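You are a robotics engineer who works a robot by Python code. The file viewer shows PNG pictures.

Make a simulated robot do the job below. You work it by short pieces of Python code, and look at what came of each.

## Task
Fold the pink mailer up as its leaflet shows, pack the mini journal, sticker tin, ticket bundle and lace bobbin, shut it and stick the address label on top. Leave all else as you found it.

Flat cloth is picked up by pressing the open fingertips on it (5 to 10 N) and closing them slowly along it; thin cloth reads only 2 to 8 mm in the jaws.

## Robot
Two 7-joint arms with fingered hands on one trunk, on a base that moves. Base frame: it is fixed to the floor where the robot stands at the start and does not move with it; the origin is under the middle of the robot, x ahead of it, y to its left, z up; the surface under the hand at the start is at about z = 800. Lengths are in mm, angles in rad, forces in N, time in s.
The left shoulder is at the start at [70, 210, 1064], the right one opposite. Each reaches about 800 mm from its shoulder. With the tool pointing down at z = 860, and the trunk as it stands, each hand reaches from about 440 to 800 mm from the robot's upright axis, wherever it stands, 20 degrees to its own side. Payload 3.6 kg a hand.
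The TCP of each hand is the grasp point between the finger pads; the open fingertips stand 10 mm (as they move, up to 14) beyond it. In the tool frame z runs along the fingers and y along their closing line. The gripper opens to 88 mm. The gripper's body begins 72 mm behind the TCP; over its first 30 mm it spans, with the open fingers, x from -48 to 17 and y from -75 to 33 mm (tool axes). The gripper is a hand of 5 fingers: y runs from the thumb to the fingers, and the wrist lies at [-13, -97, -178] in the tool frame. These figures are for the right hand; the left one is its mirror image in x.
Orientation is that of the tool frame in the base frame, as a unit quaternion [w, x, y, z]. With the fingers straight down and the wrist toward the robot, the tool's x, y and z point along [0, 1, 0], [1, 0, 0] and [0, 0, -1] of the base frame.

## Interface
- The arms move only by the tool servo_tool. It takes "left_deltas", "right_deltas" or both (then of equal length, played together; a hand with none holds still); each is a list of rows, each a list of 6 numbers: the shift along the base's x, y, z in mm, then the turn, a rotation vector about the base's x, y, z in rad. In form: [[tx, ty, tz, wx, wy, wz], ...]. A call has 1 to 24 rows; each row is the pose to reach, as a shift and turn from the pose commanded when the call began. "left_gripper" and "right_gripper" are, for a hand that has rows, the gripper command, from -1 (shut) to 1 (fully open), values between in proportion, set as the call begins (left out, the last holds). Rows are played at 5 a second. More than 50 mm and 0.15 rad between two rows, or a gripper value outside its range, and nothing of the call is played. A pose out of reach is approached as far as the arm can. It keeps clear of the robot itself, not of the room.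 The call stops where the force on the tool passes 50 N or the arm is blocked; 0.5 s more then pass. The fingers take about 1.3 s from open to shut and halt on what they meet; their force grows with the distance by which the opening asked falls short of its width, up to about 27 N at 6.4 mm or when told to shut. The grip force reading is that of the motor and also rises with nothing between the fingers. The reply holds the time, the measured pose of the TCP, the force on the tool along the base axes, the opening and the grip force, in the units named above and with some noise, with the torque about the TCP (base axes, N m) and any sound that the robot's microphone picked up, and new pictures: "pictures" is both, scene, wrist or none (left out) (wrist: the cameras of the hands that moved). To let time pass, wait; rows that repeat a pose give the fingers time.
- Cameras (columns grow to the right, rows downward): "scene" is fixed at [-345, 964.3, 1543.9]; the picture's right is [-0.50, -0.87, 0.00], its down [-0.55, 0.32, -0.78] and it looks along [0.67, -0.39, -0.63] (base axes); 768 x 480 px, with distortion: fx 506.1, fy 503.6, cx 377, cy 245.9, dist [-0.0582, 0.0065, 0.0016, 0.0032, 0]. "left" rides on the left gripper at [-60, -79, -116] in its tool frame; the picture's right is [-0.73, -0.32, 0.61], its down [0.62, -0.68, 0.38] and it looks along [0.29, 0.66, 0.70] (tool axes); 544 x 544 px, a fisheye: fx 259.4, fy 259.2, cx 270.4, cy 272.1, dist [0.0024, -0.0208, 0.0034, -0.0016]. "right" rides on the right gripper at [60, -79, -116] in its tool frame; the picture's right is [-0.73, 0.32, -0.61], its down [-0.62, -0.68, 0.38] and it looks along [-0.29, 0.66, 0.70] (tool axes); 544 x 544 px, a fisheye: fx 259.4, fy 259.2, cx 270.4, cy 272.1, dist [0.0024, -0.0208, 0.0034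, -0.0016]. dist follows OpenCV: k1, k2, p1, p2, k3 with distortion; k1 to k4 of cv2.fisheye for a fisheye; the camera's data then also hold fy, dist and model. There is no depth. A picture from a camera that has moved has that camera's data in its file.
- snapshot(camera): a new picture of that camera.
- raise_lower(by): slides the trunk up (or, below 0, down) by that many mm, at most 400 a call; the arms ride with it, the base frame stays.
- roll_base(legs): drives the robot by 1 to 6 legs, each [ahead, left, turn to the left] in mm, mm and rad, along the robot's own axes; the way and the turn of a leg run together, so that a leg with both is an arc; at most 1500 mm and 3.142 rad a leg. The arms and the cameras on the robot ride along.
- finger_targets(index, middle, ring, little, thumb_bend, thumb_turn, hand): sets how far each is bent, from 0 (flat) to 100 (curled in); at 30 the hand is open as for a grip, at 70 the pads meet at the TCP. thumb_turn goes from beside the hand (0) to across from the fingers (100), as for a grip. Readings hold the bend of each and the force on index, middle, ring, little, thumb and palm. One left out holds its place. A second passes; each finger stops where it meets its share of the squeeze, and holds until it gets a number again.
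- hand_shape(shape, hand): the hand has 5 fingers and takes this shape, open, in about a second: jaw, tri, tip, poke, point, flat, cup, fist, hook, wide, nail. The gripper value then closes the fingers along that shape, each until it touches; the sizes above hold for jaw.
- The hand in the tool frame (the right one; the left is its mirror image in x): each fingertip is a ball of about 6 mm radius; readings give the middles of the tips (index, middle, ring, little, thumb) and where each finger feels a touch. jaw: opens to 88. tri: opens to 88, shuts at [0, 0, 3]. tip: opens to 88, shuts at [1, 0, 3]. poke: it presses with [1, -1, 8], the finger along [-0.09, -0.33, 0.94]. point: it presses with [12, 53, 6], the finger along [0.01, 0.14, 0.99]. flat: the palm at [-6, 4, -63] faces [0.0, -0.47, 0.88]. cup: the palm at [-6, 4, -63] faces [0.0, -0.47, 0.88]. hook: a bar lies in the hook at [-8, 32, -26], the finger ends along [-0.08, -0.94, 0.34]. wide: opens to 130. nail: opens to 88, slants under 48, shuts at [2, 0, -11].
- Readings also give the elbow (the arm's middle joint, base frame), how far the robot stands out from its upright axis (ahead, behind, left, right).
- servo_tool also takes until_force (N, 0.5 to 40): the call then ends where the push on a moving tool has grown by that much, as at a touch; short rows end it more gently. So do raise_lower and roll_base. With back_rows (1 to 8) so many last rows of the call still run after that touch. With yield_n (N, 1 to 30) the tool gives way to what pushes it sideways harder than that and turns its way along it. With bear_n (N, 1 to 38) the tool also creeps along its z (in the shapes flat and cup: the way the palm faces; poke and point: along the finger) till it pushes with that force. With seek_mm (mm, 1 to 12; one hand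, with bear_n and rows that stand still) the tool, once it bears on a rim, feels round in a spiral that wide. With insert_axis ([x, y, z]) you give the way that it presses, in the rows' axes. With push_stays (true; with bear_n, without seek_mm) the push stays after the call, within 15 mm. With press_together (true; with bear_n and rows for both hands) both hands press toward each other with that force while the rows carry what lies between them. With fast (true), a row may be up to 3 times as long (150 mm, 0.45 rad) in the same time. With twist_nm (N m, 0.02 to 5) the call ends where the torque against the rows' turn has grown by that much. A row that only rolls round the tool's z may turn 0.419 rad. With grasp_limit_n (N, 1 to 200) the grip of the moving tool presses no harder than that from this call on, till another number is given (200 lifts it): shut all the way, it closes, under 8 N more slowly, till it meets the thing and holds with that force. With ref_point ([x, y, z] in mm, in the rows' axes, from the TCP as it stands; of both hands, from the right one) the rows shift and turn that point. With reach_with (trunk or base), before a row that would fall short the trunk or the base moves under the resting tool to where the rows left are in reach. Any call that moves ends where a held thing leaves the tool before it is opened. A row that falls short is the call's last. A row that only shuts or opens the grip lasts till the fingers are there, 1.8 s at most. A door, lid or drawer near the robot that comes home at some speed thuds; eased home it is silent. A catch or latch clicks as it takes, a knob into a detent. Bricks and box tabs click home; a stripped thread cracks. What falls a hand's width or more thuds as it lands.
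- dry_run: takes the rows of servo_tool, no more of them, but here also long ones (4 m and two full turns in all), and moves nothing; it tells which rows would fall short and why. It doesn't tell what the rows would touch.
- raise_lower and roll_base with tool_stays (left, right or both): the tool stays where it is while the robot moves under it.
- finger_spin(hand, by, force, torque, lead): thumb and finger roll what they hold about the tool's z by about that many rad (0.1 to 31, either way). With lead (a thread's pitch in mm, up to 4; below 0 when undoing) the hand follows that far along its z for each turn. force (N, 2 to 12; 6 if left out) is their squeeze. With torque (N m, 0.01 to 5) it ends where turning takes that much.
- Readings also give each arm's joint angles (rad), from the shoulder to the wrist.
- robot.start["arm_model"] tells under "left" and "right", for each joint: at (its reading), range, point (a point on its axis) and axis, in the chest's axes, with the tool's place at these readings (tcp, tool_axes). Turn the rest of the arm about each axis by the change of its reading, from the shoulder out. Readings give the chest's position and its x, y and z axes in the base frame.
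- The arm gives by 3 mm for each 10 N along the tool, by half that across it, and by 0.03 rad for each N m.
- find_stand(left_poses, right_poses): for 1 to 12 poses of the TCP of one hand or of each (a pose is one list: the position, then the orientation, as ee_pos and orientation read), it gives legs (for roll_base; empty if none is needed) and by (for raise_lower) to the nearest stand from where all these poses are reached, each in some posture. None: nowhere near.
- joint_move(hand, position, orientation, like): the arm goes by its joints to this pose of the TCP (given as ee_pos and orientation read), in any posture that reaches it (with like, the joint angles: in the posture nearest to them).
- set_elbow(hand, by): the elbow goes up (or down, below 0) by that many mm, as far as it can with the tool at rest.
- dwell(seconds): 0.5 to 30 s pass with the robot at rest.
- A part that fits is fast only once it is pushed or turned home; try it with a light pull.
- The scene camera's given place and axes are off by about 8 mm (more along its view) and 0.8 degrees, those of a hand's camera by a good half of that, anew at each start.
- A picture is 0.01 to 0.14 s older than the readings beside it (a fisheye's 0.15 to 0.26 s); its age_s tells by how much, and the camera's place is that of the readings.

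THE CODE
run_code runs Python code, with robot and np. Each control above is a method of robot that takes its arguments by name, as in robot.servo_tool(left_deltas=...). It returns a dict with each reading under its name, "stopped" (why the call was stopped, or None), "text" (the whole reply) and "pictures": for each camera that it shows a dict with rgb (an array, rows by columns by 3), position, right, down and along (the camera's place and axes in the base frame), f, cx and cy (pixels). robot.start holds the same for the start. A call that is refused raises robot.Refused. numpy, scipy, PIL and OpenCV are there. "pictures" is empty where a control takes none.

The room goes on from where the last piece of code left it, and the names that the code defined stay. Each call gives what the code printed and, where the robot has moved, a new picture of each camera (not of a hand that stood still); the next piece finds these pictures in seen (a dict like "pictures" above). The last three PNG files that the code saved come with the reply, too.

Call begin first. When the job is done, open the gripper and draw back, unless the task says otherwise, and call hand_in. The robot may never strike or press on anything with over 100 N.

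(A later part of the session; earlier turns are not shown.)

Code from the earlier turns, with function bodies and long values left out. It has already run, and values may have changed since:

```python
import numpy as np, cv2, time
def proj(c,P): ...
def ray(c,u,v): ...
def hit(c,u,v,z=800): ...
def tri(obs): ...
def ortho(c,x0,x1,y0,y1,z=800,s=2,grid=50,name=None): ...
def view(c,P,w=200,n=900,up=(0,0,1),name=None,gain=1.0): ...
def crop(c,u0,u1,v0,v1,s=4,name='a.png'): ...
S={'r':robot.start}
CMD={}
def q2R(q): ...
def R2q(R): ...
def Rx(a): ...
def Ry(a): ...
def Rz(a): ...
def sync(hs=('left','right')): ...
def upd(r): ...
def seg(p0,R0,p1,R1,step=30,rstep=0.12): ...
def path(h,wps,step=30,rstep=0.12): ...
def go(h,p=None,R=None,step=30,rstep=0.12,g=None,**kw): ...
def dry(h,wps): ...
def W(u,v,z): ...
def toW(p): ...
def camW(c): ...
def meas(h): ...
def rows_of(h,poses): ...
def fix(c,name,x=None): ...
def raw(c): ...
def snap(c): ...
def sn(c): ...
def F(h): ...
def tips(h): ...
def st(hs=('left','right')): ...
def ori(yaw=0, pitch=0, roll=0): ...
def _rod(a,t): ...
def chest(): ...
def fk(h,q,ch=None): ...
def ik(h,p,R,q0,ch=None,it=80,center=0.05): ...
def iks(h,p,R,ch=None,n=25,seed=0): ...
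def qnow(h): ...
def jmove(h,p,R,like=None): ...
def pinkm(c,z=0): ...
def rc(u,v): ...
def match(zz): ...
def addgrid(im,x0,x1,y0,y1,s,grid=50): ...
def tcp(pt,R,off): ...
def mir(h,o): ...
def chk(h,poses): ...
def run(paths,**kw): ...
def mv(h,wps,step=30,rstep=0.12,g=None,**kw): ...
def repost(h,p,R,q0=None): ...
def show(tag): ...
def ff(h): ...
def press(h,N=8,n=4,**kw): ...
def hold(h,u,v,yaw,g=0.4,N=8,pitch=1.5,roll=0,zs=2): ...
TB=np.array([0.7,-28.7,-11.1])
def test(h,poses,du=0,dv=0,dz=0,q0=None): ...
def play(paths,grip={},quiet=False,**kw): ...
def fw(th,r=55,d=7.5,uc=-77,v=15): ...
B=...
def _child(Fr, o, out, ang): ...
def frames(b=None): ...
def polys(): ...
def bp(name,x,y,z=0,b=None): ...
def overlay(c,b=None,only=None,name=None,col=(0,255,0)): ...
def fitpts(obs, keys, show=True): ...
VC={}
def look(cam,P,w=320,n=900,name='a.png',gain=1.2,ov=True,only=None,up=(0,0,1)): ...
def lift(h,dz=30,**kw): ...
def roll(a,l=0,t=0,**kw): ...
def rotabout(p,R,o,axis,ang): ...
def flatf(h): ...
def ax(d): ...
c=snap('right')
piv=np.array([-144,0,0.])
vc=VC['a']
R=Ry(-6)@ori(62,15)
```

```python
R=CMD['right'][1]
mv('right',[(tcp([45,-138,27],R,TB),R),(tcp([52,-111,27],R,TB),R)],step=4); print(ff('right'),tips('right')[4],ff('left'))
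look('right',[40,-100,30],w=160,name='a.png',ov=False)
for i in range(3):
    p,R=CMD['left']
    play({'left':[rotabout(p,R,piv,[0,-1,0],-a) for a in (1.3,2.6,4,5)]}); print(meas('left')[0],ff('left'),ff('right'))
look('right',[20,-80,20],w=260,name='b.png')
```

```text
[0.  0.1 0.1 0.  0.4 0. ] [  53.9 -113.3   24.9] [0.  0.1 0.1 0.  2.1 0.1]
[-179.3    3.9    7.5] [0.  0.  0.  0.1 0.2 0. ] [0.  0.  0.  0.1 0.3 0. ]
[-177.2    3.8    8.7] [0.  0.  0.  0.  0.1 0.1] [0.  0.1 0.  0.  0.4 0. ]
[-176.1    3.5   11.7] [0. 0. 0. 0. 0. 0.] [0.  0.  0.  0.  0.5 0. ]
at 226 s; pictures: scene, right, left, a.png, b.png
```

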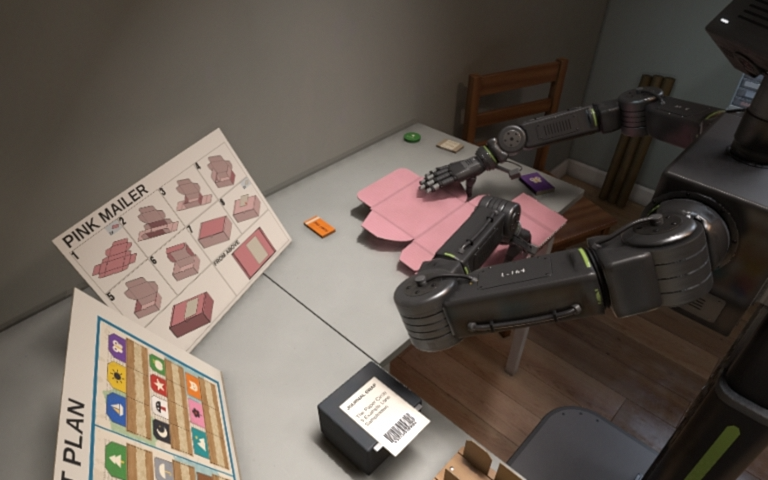

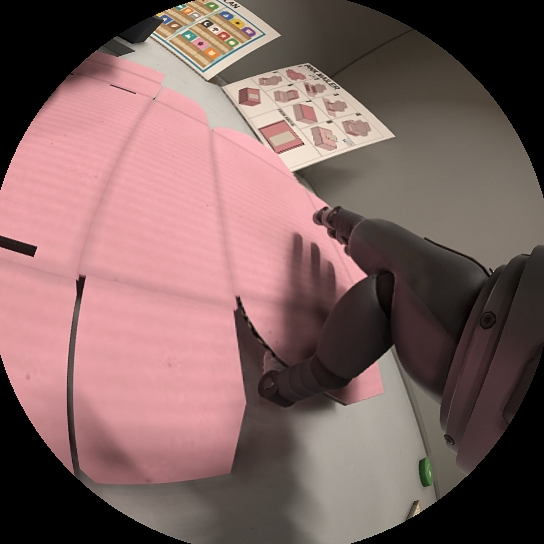

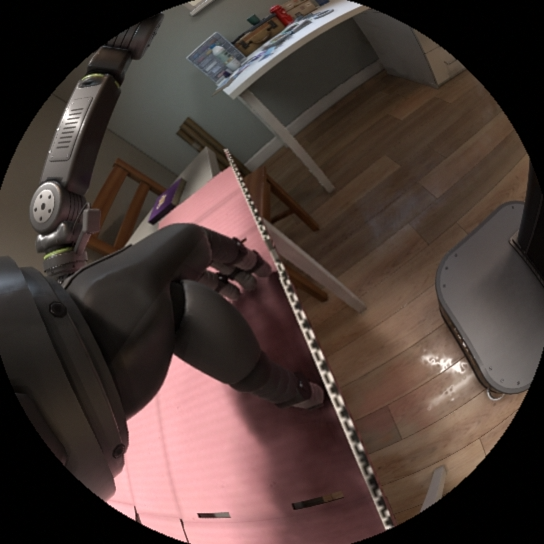

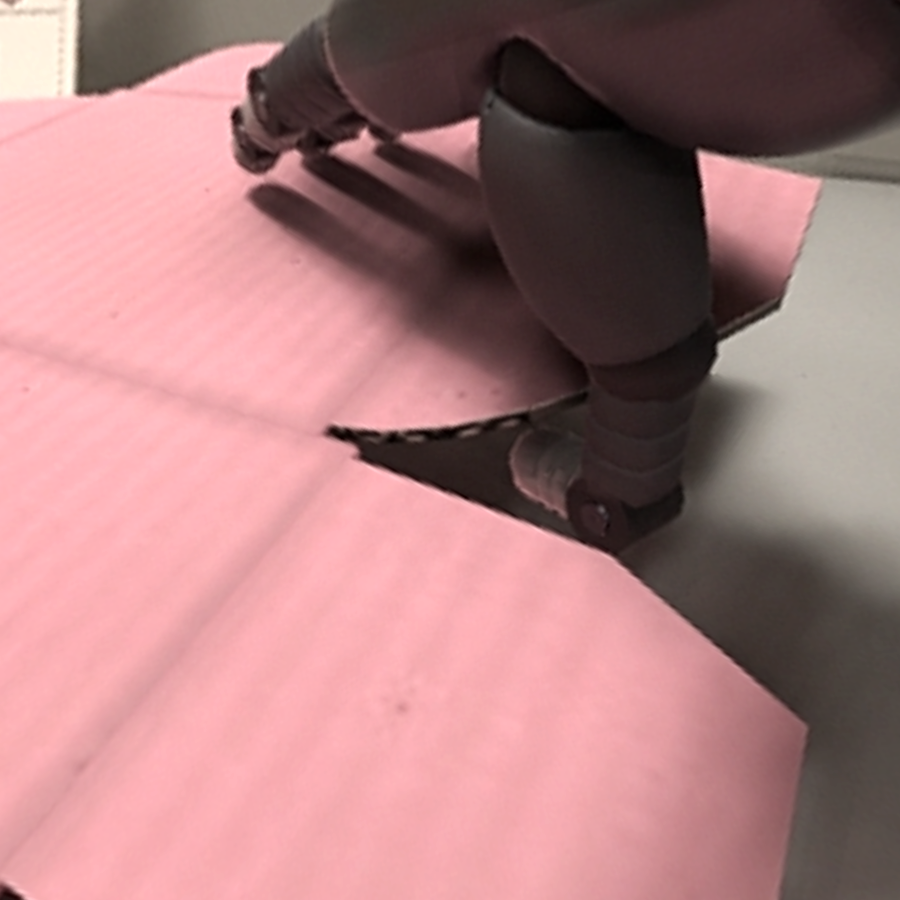

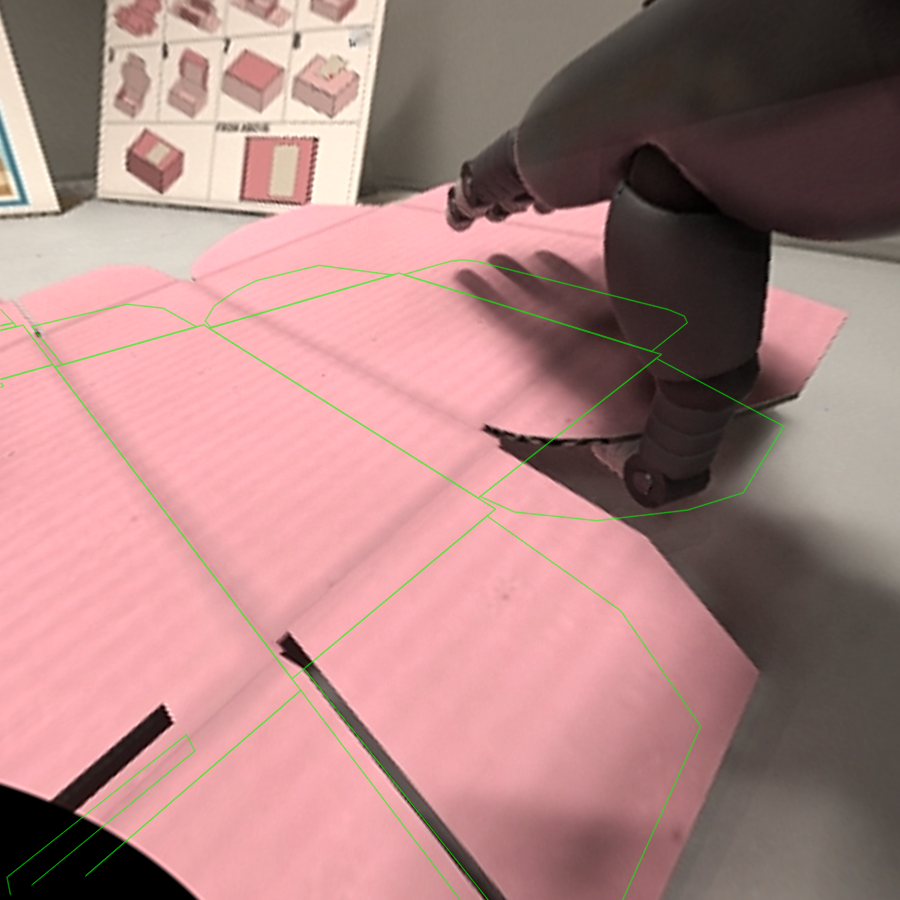

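```python
print(S['r'].get('right_touch'),tips('right')[4])
R=ori(-80,0.9)
mv('left',[([-170,3,45],None),([-105,-5,45],R)],step=12)
r=go('left',[-105,-5,4],step=2.5,until_force=6); print(meas('left')[0],ff('left'),ff('right'))
press('left',20,n=5); print(meas('left')[0],ff('left'),ff('right'),S['r'].get('right_touch'),tips('right')[4])
B['back']=15
look('right',[20,-80,20],w=260,name='b.png')
ortho(snap('left'),-220,100,-200,200,z=1,s=2,name='a.png')
```

```text
[None, None, None, None, [-0.1, -35.0, -21.1]] [  54.  -113.2   24.5]
[-105.4   -5.4   15.7] [0.  3.2 0.1 0.1 0.  0.1] [0.  0.1 0.1 0.1 1.4 0. ]
[-105.7   -7.2   11. ] [0.1 9.7 0.  0.1 8.3 0. ] [0.1 0.  0.  0.1 2.6 0. ] [None, None, None, None, [1.0, -33.5, -17.9]] [  52.2 -111.9   23.7]
at 233 s; pictures: scene, left, b.png, a.png
```

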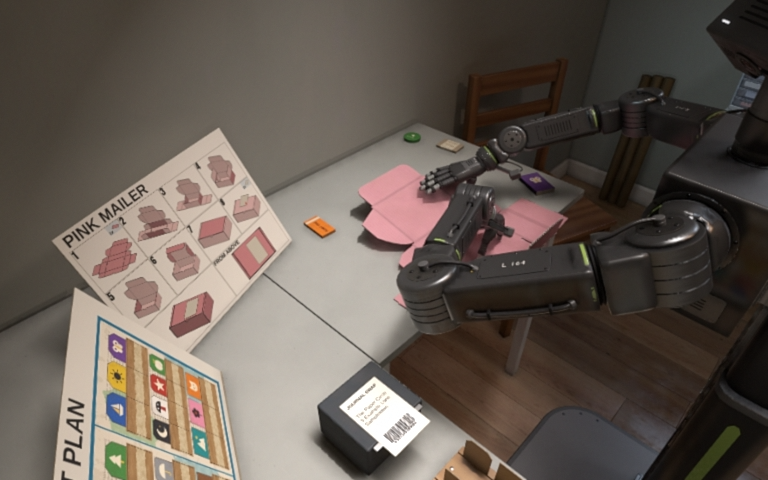

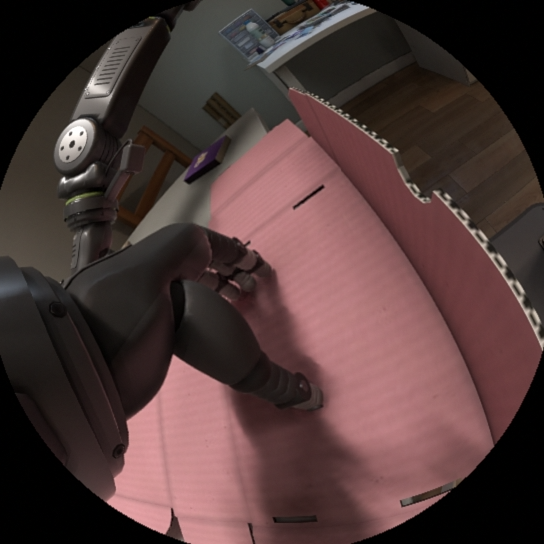

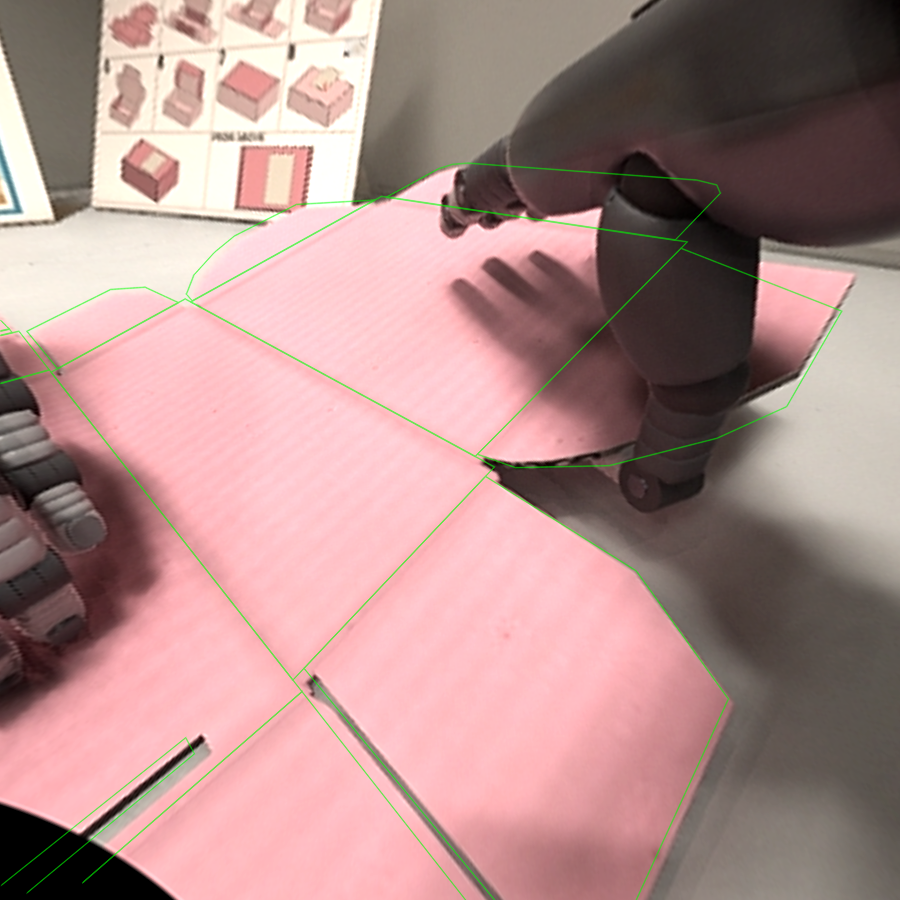

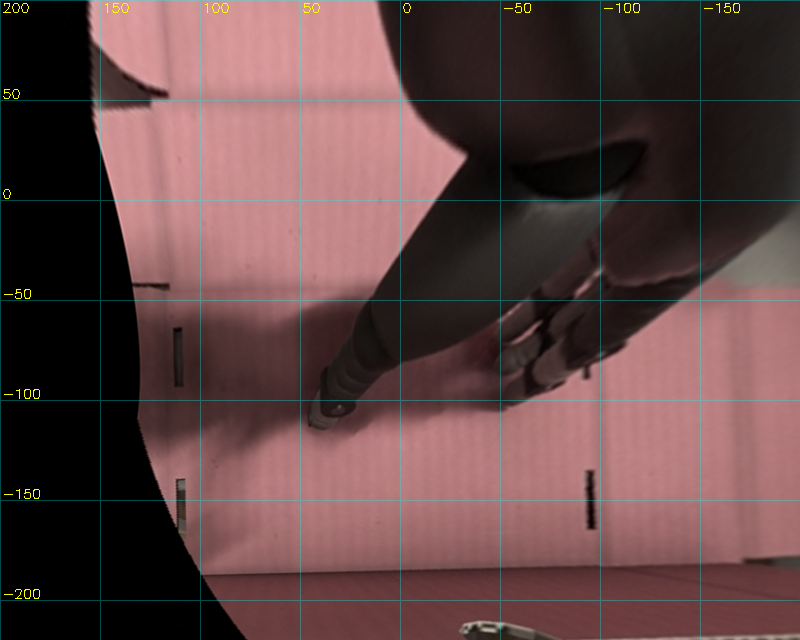

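```python
B.update(u=-115,v=8,yaw=1.0)
O,Rb=frames()['base']; hinge=O+Rb@np.array([72,0,0]); axis=-Rb[:,1]
p0,R0=CMD['right']; t0=p0+R0@TB
def pose1(a):
    t,_=rotabout(t0,R0,hinge,axis,a); _,R=rotabout(t0,R0,hinge,axis,a*0.78); return (tcp(t,R,TB),R)
chk('right',[pose1(a) for a in np.arange(3,61,3)])
for a0 in (0,15,30,45):
    play({'right':[pose1(a) for a in np.arange(a0+2.5,a0+15.1,2.5)]}); print(a0+15,tips('right')[4],F('right'),ff('right'),S['r'].get('right_touch'),ff('left'))
    if ff('right')[4]<0.5 or ff('right')[:4].max()>2: break
B['back']=65
look('left',[-20,-30,60],w=420,name='a.png')
look('scene',[-20,0,60],w=600,name='b.png')
```

```text
15 [  42.4 -112.3   47. ] [ 1.3 -1.8 -3.2] [0.  0.  0.1 0.  3.7 0. ] [None, None, None, None, [0.6, -31.1, -16.6]] [ 0.  13.2  0.1  0.   8.3  0. ]
30 [  28.5 -113.4   66.8] [ 1.3 -0.6 -3.3] [0.  0.  0.  0.1 3.3 0.1] [None, None, None, None, [1.3, -30.4, -15.4]] [ 0.1 13.   0.   0.1  7.7  0. ]
45 [   9.6 -114.1   83.3] [ 1.4 -0.2 -2.3] [0. 0. 0. 0. 3. 0.] [None, None, None, None, [1.2, -29.9, -17.0]] [ 0.1 11.4  0.   0.1  9.1  0. ]
60 [ -13.7 -113.2   94.6] [ 2.9 -1.  -2. ] [0.1 0.  0.1 0.  3.5 0. ] [None, None, None, None, [2.3, -31.1, -17.1]] [ 0.  12.7  0.   0.   8.2  0. ]
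at 240 s; pictures: scene, right, a.png, b.png
```

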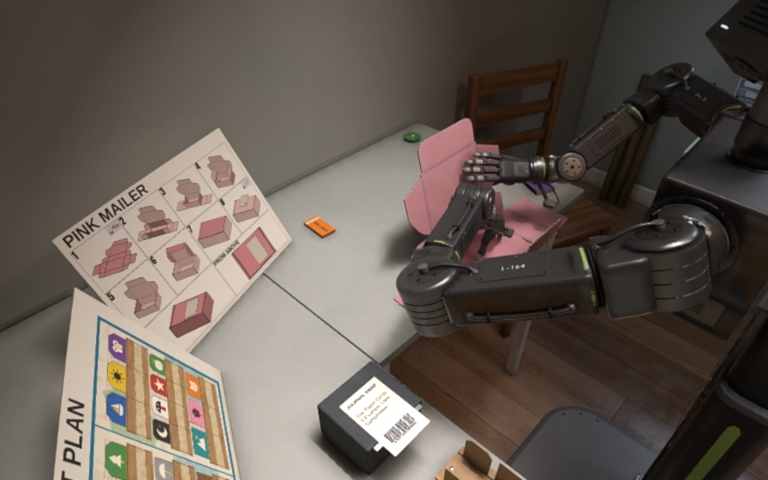

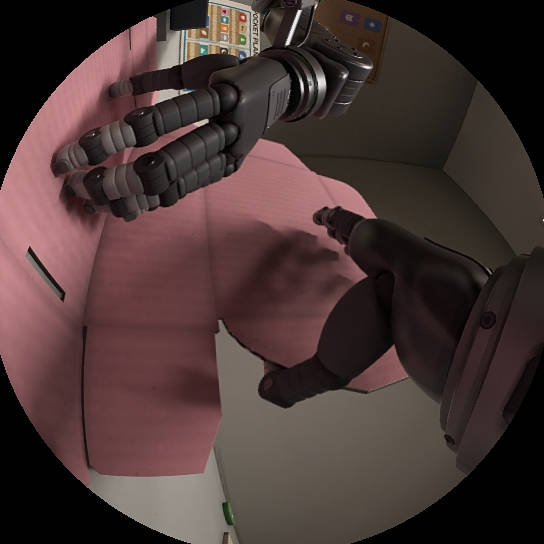

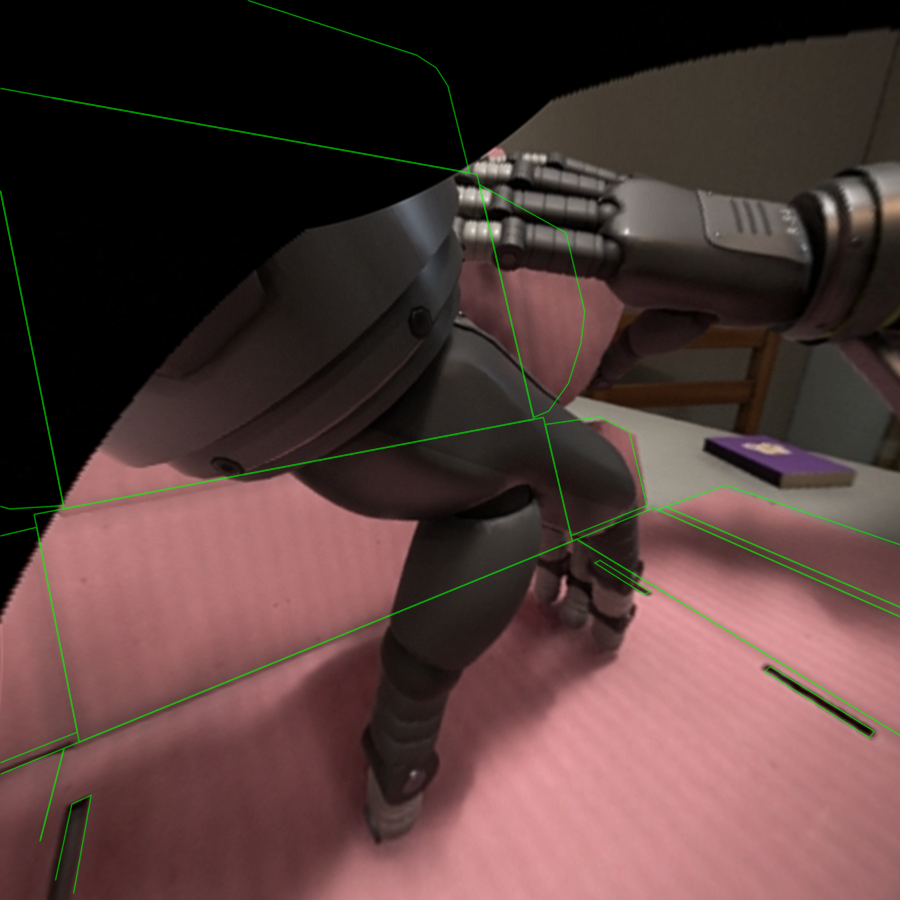

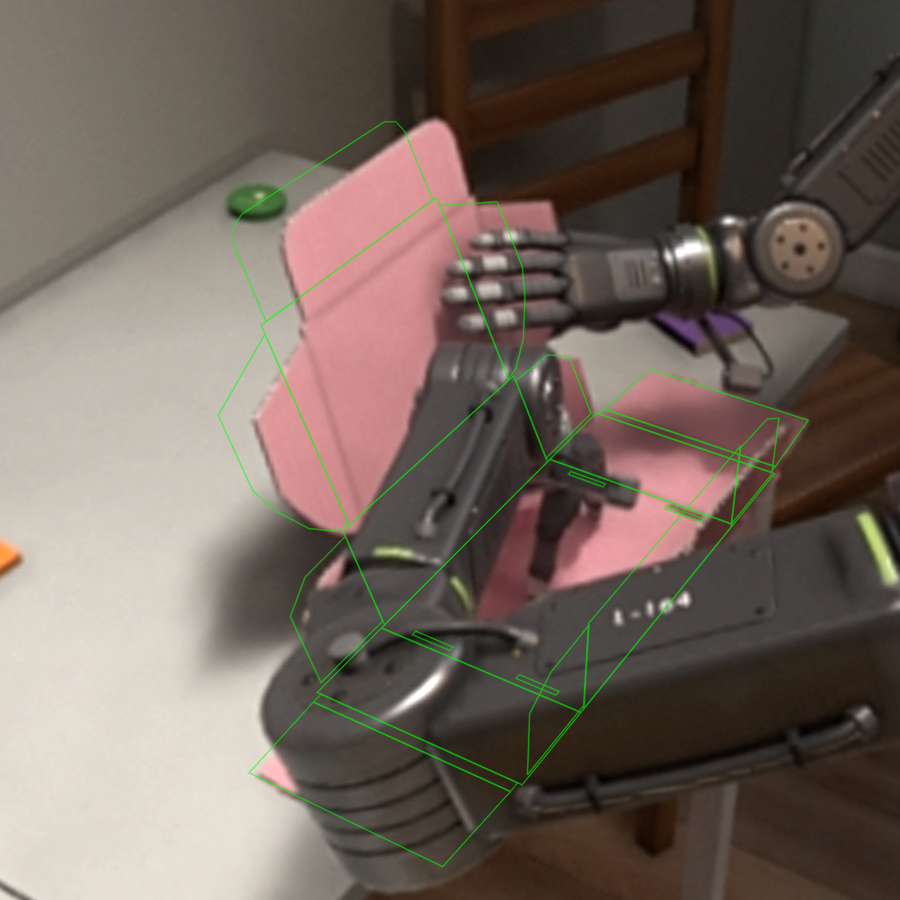

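```python
CAMO=np.array([60,-79,-116.])
p,R=CMD['right']; print('cam',p+R@CAMO, tips('right'))
def pose1b(a):
    t,_=rotabout(t0,R0,hinge,axis,a); _,R=rotabout(t0,R0,hinge,axis,min(a,60)*0.78-max(0,a-60)*0.2); return (tcp(t,R,TB),R)
for a in (66,72): 
    p,R=pose1b(a); print(a,p+R@CAMO)
play({'right':[pose1b(a) for a in (62,64,66,68)]}); print(tips('right')[4],ff('right'))
play({'right':[pose1b(a) for a in np.arange(66,35,-2.5)]}); print(tips('right')[4],ff('right'))
play({'right':[pose1b(a) for a in np.arange(33,21,-2.5)]}); print(tips('right')[4],ff('right'))
B['back']=38
look('scene',[-20,0,60],w=600,name='b.png')
```

```text
cam [-138.1 -152.5   77.4] [[ -21.1  -16.7  150.6]
 [  -6.1  -17.9  166.7]
 [  -0.6  -34.   175.8]
 [  -0.7  -60.2  184.8]
 [ -13.7 -113.2   94.6]]
66 [-148.4 -152.7   82.2]
72 [-158.8 -152.8   86. ]
[ -26.6 -113.6   97.1] [0.  0.1 1.2 0.  4.1 0. ]
STOP: stopped in row 5 (right hand): the held thing left the tool; the commanded pose is now the measured one
[ -18.8 -114.3   94.5] [0.1 0.  0.1 0.1 2.7 0. ]
Traceback (most recent call last):
  File "code47", line 9, in <module>
    play({'right':[pose1b(a) for a in np.arange(33,21,-2.5)]}); print(tips('right')[4],ff('right'))
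    ~~~~^^^^^^^^^^^^^^^^^^^^^^^^^^^^^^^^^^^^^^^^^^^^^^^^^^^^^^
  File "code30", line 9, in play
    r=upd(robot.servo_tool(**args,**kw))
          ~~~~~~~~~~~~~~~~^^^^^^^^^^^^^
Refused: row 1 steps farther than a row can; nothing moved
at 243 s; pictures: scene, right
```

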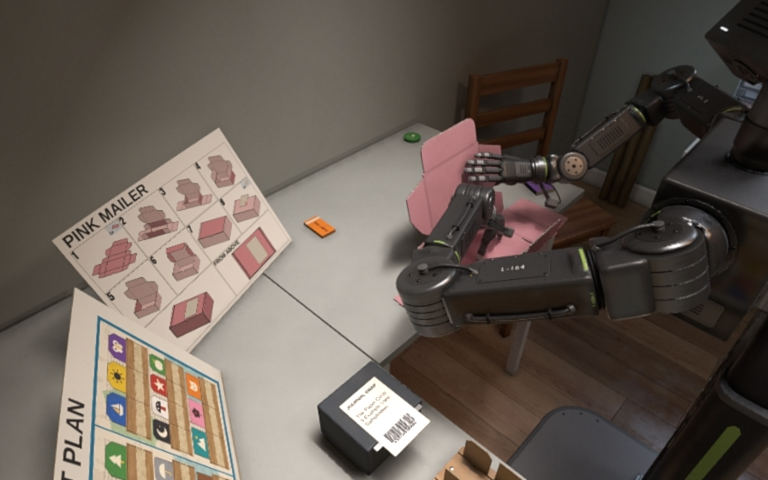

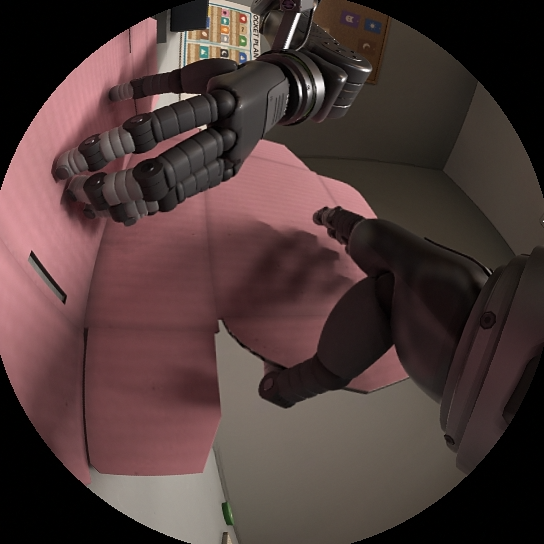

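```python
for a0 in (60,48,36):
    play({'right':[pose1b(a) for a in np.arange(a0,a0-11,-2.4)]}); print(a0-9.6,tips('right')[4],ff('right'))
    if ff('right')[4]<0.15: break
B['back']=38
look('scene',[-20,0,60],w=600,name='b.png')
```

```text
50.4 [   0.6 -114.    90.4] [0.1 0.  0.  0.1 2.8 0. ]
38.4 [  17.1 -113.1   80. ] [0.  0.  0.  0.  2.2 0.1]
26.4 [  32.8 -113.3   64.3] [0.  0.  0.  0.1 2.2 0. ]
at 248 s; pictures: scene, right, b.png
```

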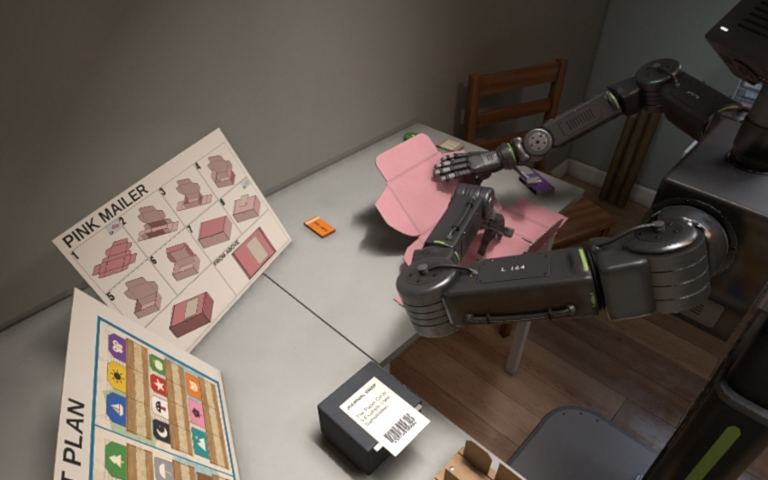

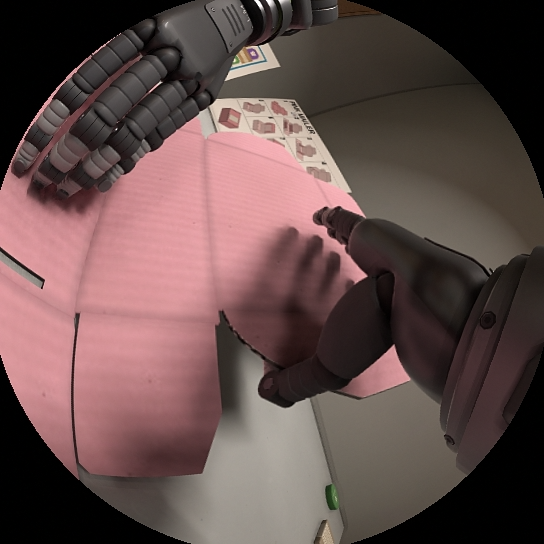

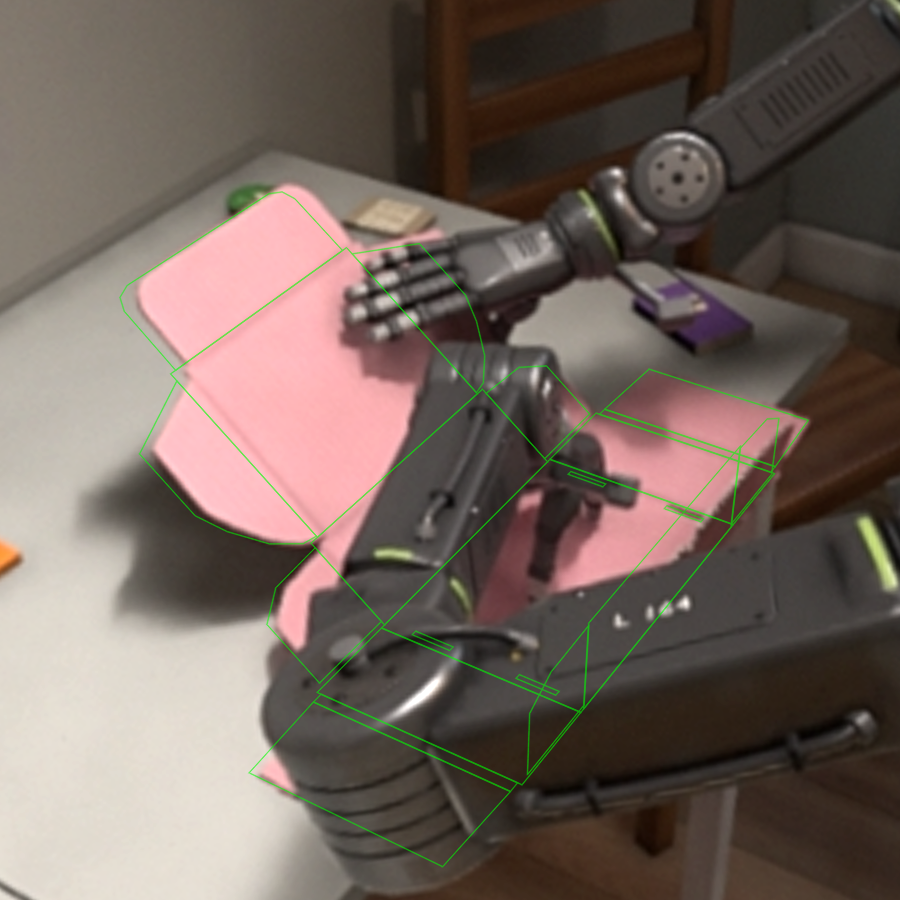

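```python
for a0 in (24,16,8):
    play({'right':[pose1b(a) for a in np.arange(a0,a0-7,-2)]}); print(a0-6,tips('right')[4],ff('right'),S['r'].get('right_touch'))
    if ff('right')[4]<0.15: break
B['back']=22
look('scene',[-20,0,60],w=600,name='b.png')
look('right',[20,-80,20],w=260,name='a.png')
```

```text
18 [  42.4 -112.7   53. ] [0.  0.  0.1 0.  2.1 0. ] [None, None, None, None, [-3.8, -37.2, -25.7]]
10 [  46.9 -113.5   42.4] [0.  0.  0.  0.1 2.  0.1] [None, None, None, None, [-3.0, -36.6, -26.5]]
2 [  52.5 -113.1   29. ] [0.1 0.1 0.1 0.  2.1 0.1] [None, None, None, None, [-4.5, -37.0, -26.7]]
at 252 s; pictures: scene, right, b.png, a.png
```

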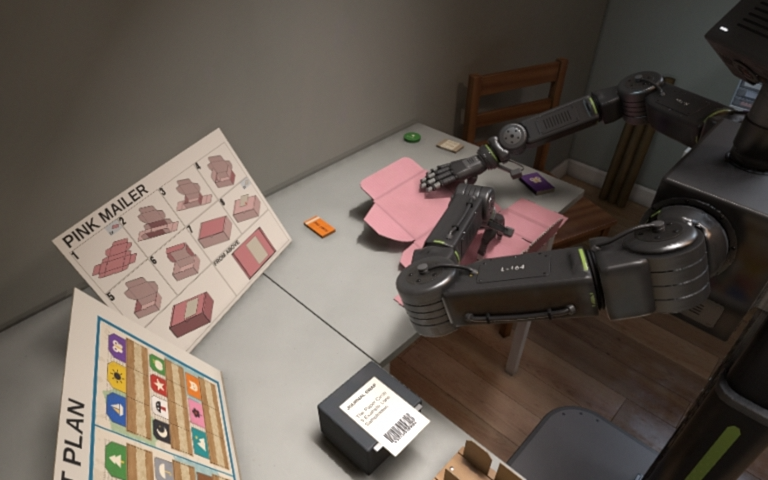

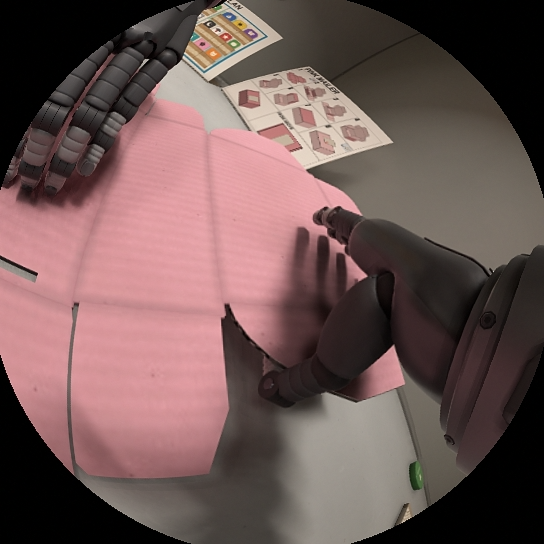

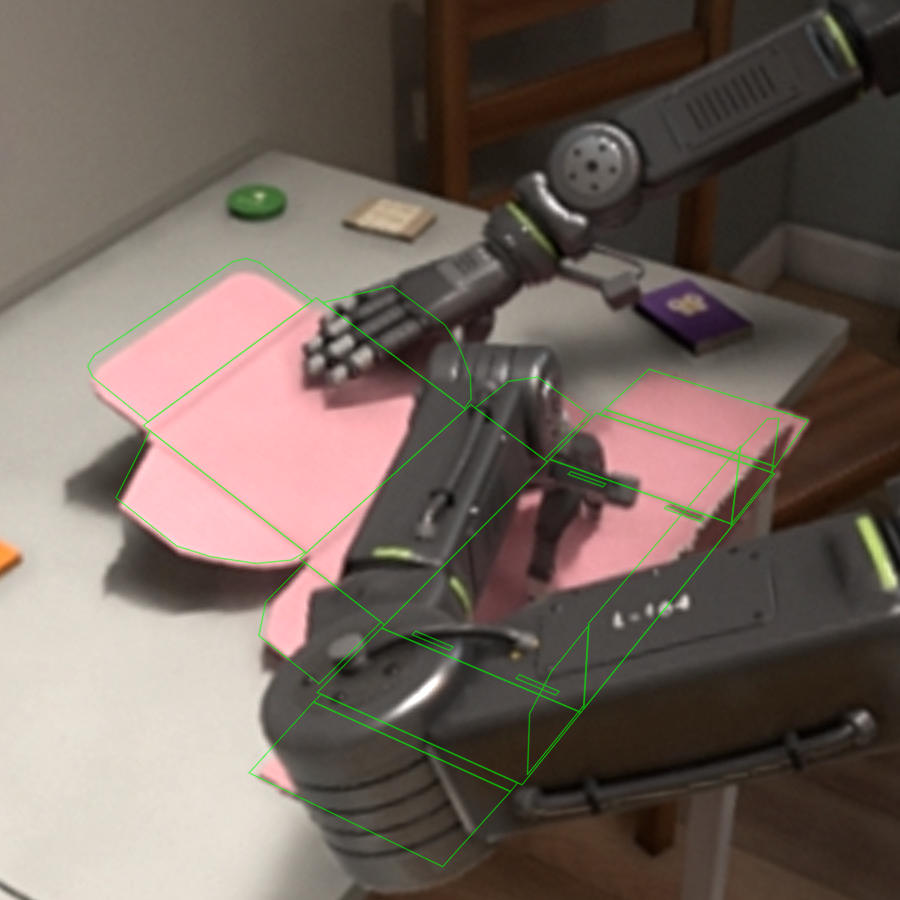

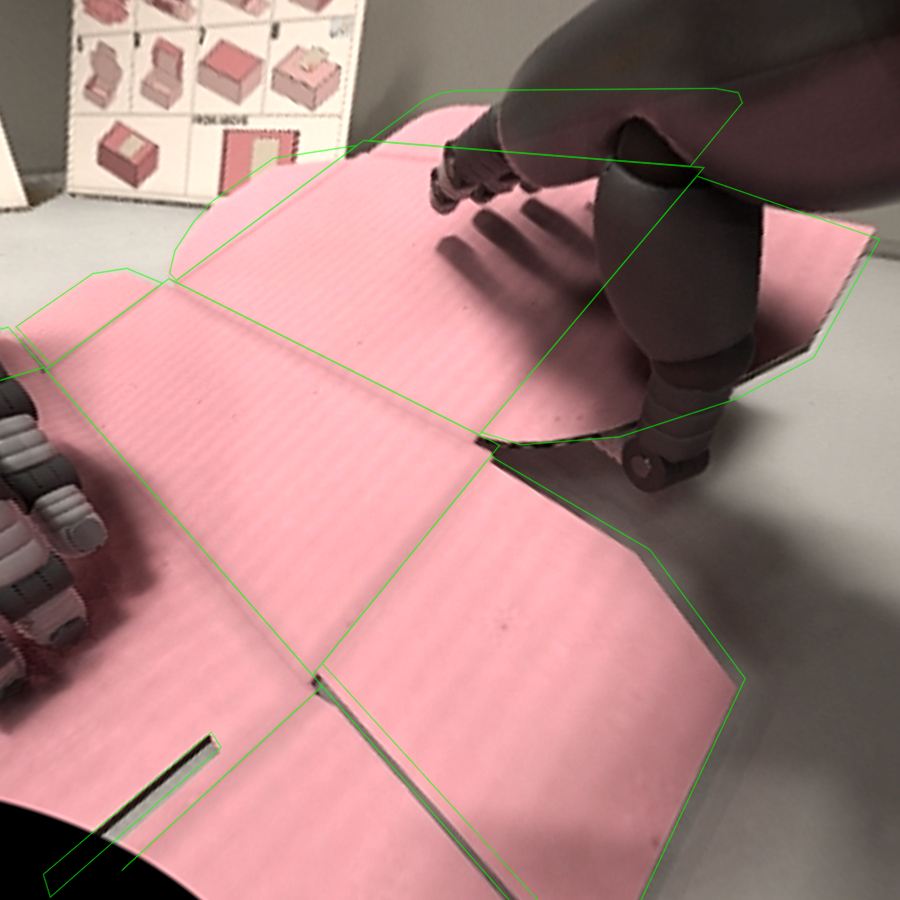

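```python
p,R=CMD['right']
play({'right':[pose1b(a) for a in (4,6,8,10)]})
p,R=CMD['right']
play({'right':path('right',[(p+[-2,-6,0],R),(p+[-4,-35,0],R)],step=4)}); print(tips('right')[4],ff('right'))
p,R=CMD['right']
mv('right',[(p+[-10,-40,60],R),([20,-230,120],ori(60,12))])
B['back']=28
look('scene',[-20,0,60],w=600,name='b.png')
look('right',[20,-40,30],w=360,name='a.png')
```

```text
[  44.6 -147.9   42.3] [0.  0.2 0.1 0.  0.  0.1]
at 259 s; pictures: scene, right, b.png, a.png
```

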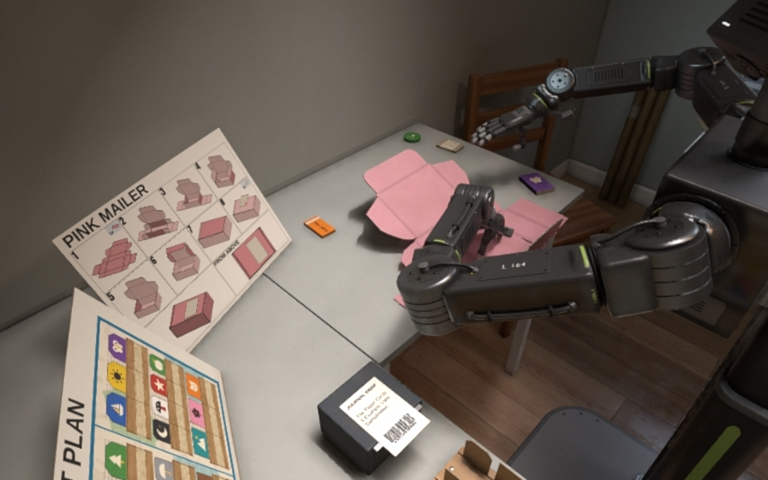

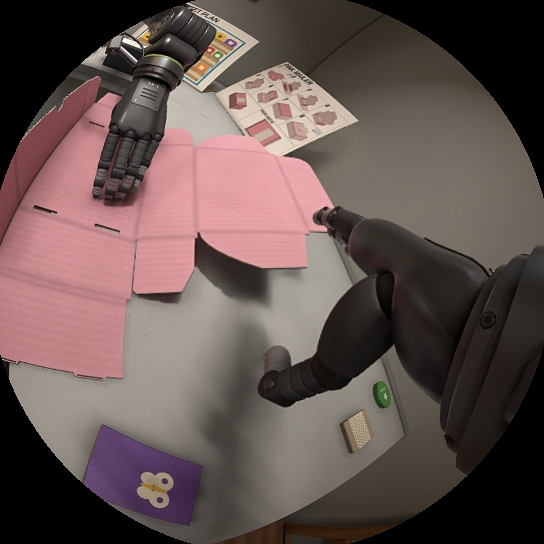

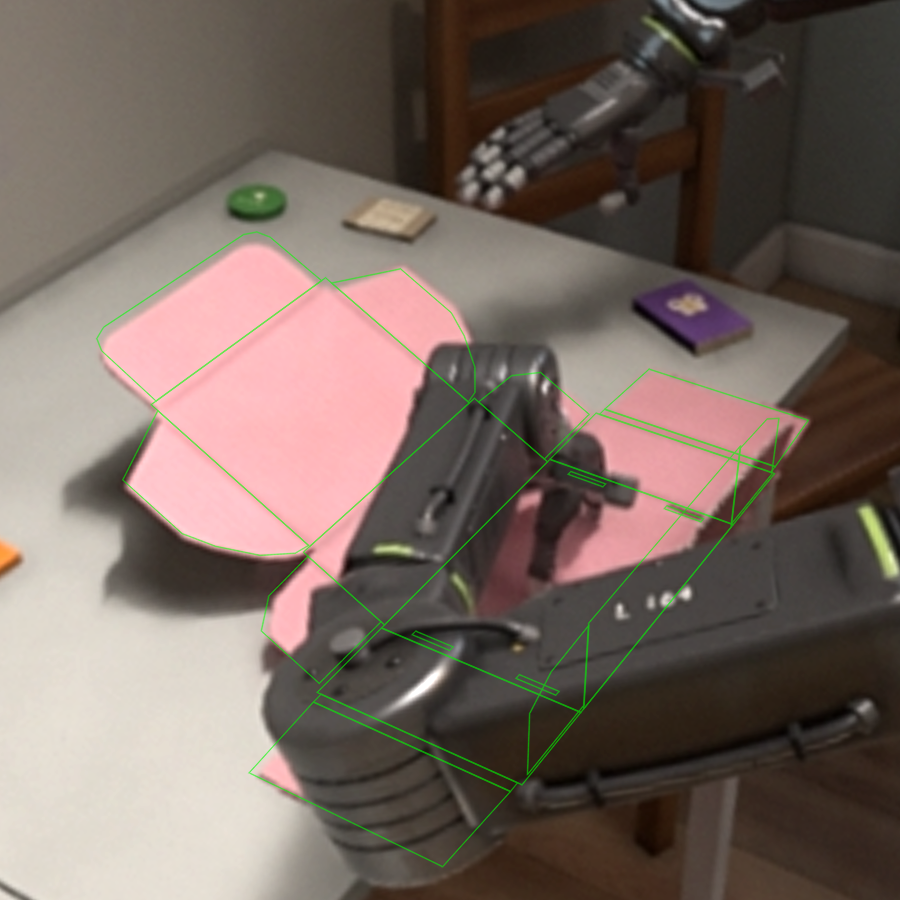

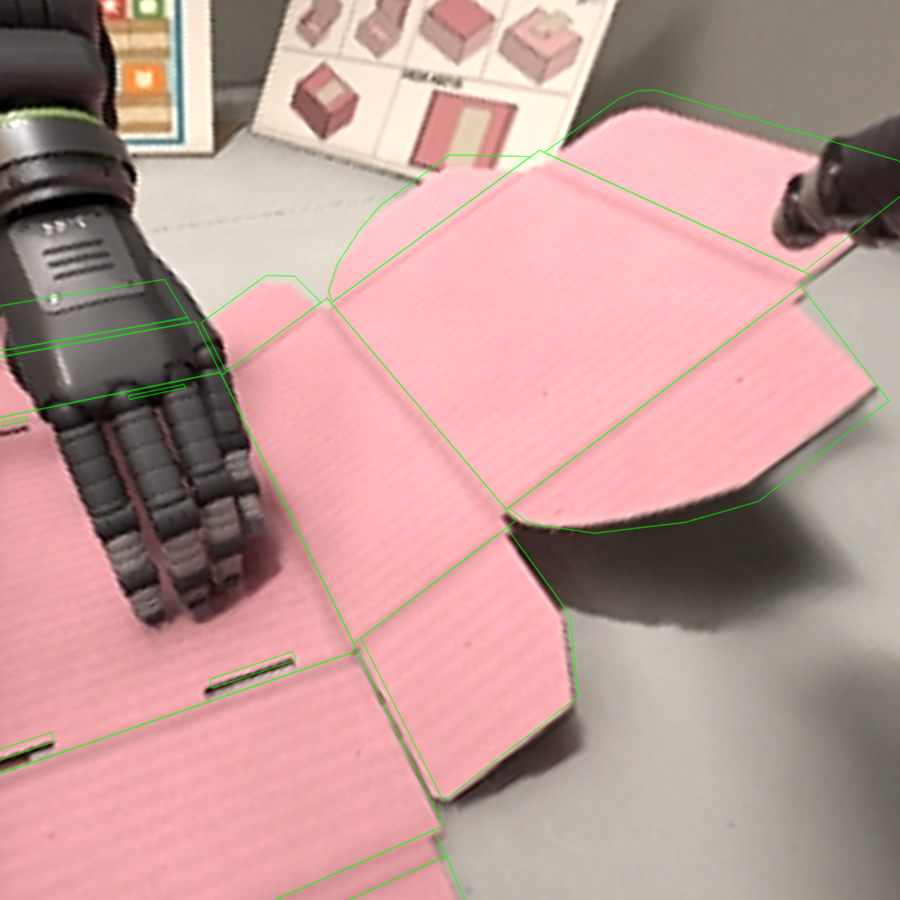

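```python
B.update(back=26,wr=8)
def rel(h,dz=25):
    # unload and lift, ignoring the spurious 'held thing left' stop
    p0=meas(h)[0].copy()
    for i in range(4):
        p,R=CMD[h]; need=p0[2]+dz-meas(h)[0][2]
        if need<3: break
        play({h:seg(p,R,p+[0,0,need],R,10)}); sync([h])
rel('left',30)
upd(robot.hand_shape(shape='wide',hand='left')); go('left',g=1.0); upd(robot.dwell(seconds=0.5)); print(S['r']['left_fingertips'])
def holdw(h,u,v,yaw,N=20,pitch=0,lean=0,zs=1,g=None,z0=15):
    Rf=lambda pt: Ry(-lean)@ori(yaw,pt)
    t=np.array(S['r'][h+'_fingertips']); off=(t[[0,1,4]]*np.array([[.25],[.25],[.5]])).sum(0)
    mv(h,[(tcp([u,v,zs+6+z0],Rf(pitch),off),Rf(pitch))],g=g,step=20)
    go(h,tcp([u,v,zs-2],Rf(pitch),off),step=3,until_force=3)
    for i in range(5):
        press(h,N); f=ff(h); a,b=f[:4].sum(),f[4]
        print('hold',meas(h)[0],f,round(pitch,1))
        if min(a,b)>0.25*(a+b): break
        pitch+=(1.2 if min(a,b)<0.3 else 0.7)*(1 if a>b else -1)
        p,_=CMD[h]; go(h,p+[0,0,0.3],Rf(pitch))
    return pitch
holdw('left',-95,8,-86,N=5,pitch=1)
print(S['r'].get('left_touch'),tips('left'))
```

```text
[[-4.8, 70.2, -11.8], [8.7, 70.7, -11.4], [22.0, 71.3, -13.6], [38.3, 64.9, -31.2], [0.5, -71.2, -13.4]]
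hold [-96.2   8.5  -4.5] [0.1 0.9 0.  0.  5.1 0. ] 1
hold [-96.2   8.3  -4.3] [0.  3.6 0.1 0.  1.6 0. ] 0.3
[None, [7.9, 74.9, -5.7], None, None, [0.0, -71.3, -8.3]] [[ -96.2  -61.9    8.7]
 [ -82.6  -61.4    8.5]
 [ -69.4  -61.1   10.6]
 [ -52.2  -55.    28.6]
 [-101.3   79.3    7.9]]
at 268 s; pictures: scene, left
```

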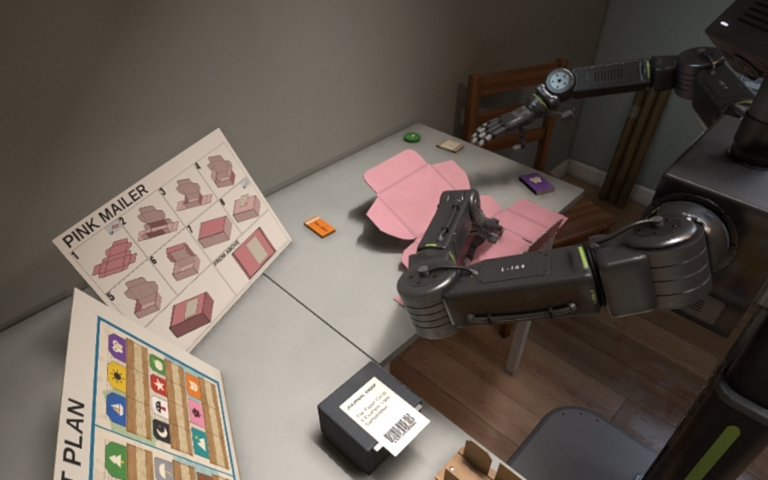

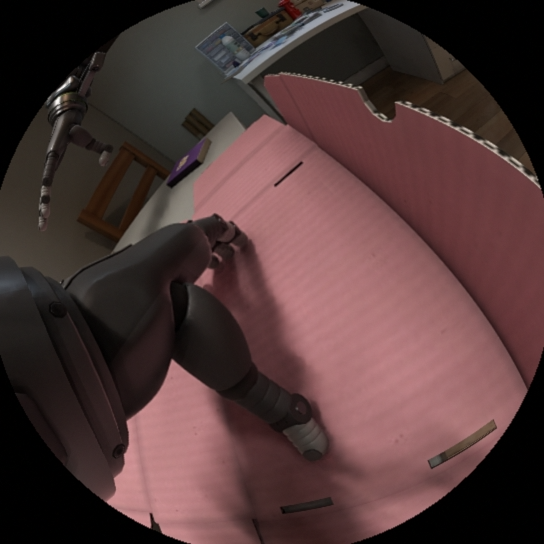

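```python
p,R=CMD['left']
go('left',p+[30,0,0],step=4,bear_n=4); st('left')
ortho(snap('left'),-220,100,-200,200,z=1,s=2,name='a.png')
```

```text
left p [-67.1   6.6  -4.5] F [-2.4  0.   4.6] gap 129.6 ff [0.0, 3.0, 0.0, 0.0, 1.3, 0.1] q [1.1, 0.55, -1.41, 1.64, 1.5, -0.92, -0.56] elb [-227.  350.  202.]
at 270 s; pictures: scene, left, a.png
```

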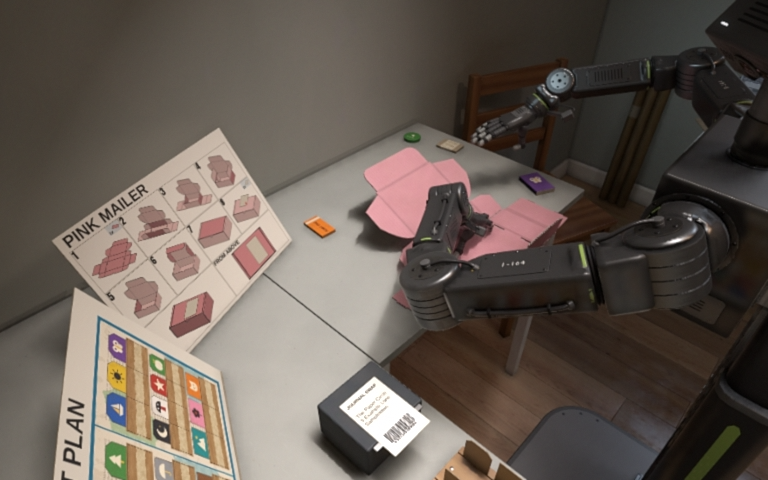

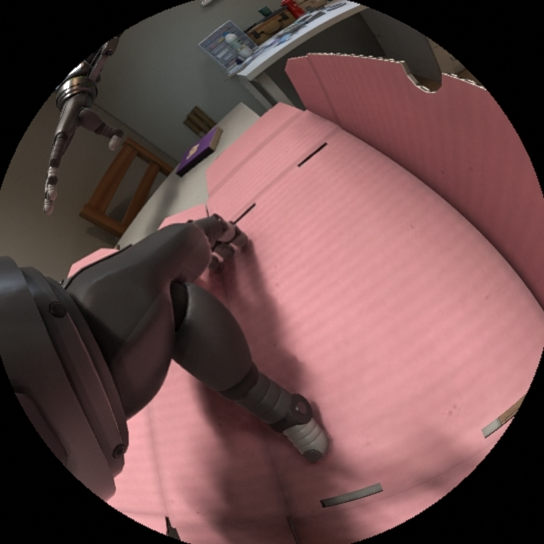

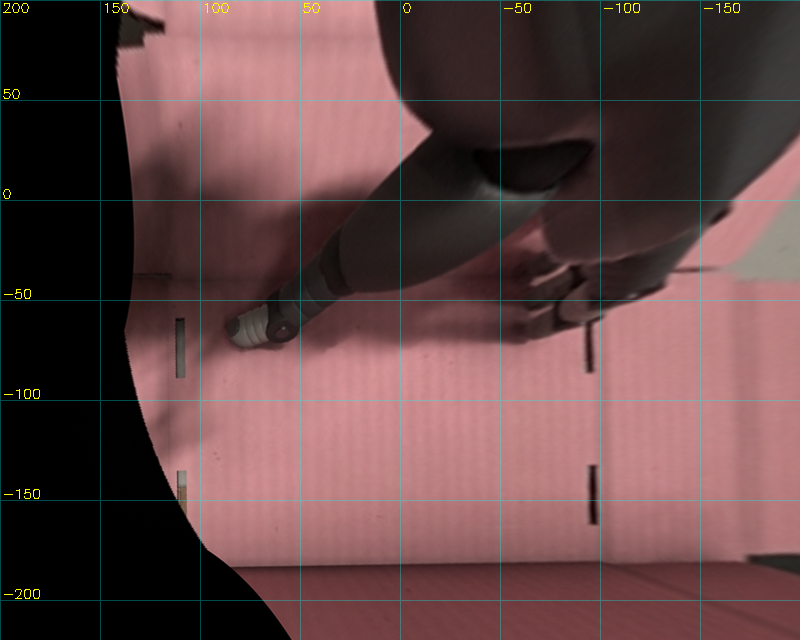

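```python
rel('left',8)
p,R=CMD['left']
mv('left',[(p+[-10,0,0],R),(p+[-10,66,0],R)],step=15); print(tips('left'))
p,R=CMD['left']; dz=11.5-tips('left')[1][2]
mv('left',[(p+[0,0,dz],R),(p+[45,0,dz],R)],step=4); st('left'); print(tips('left'))
ortho(snap('right'),-220,200,-250,250,z=1,s=1.8,name='a.png')
```

```text
[[-76.2   2.7  15.7]
 [-62.1   2.8  14.9]
 [-49.4   3.3  17.5]
 [-32.    9.2  35.5]
 [-79.8 143.9  15.4]]
left p [-32.8  73.4   0.1] F [-0.5  0.4  0.1] gap 129.6 ff [0.1, 0.0, 0.0, 0.0, 0.0, 0.1] q [1.1, 0.64, -1.34, 1.53, 1.66, -0.99, -0.81] elb [-237.  372.  212.]
[[-33.    3.1  12.4]
 [-18.9   3.2  11.6]
 [ -6.2   3.7  14.2]
 [ 11.2   9.6  32.2]
 [-36.6 144.4  12.5]]
at 276 s; pictures: scene, left, a.png
```

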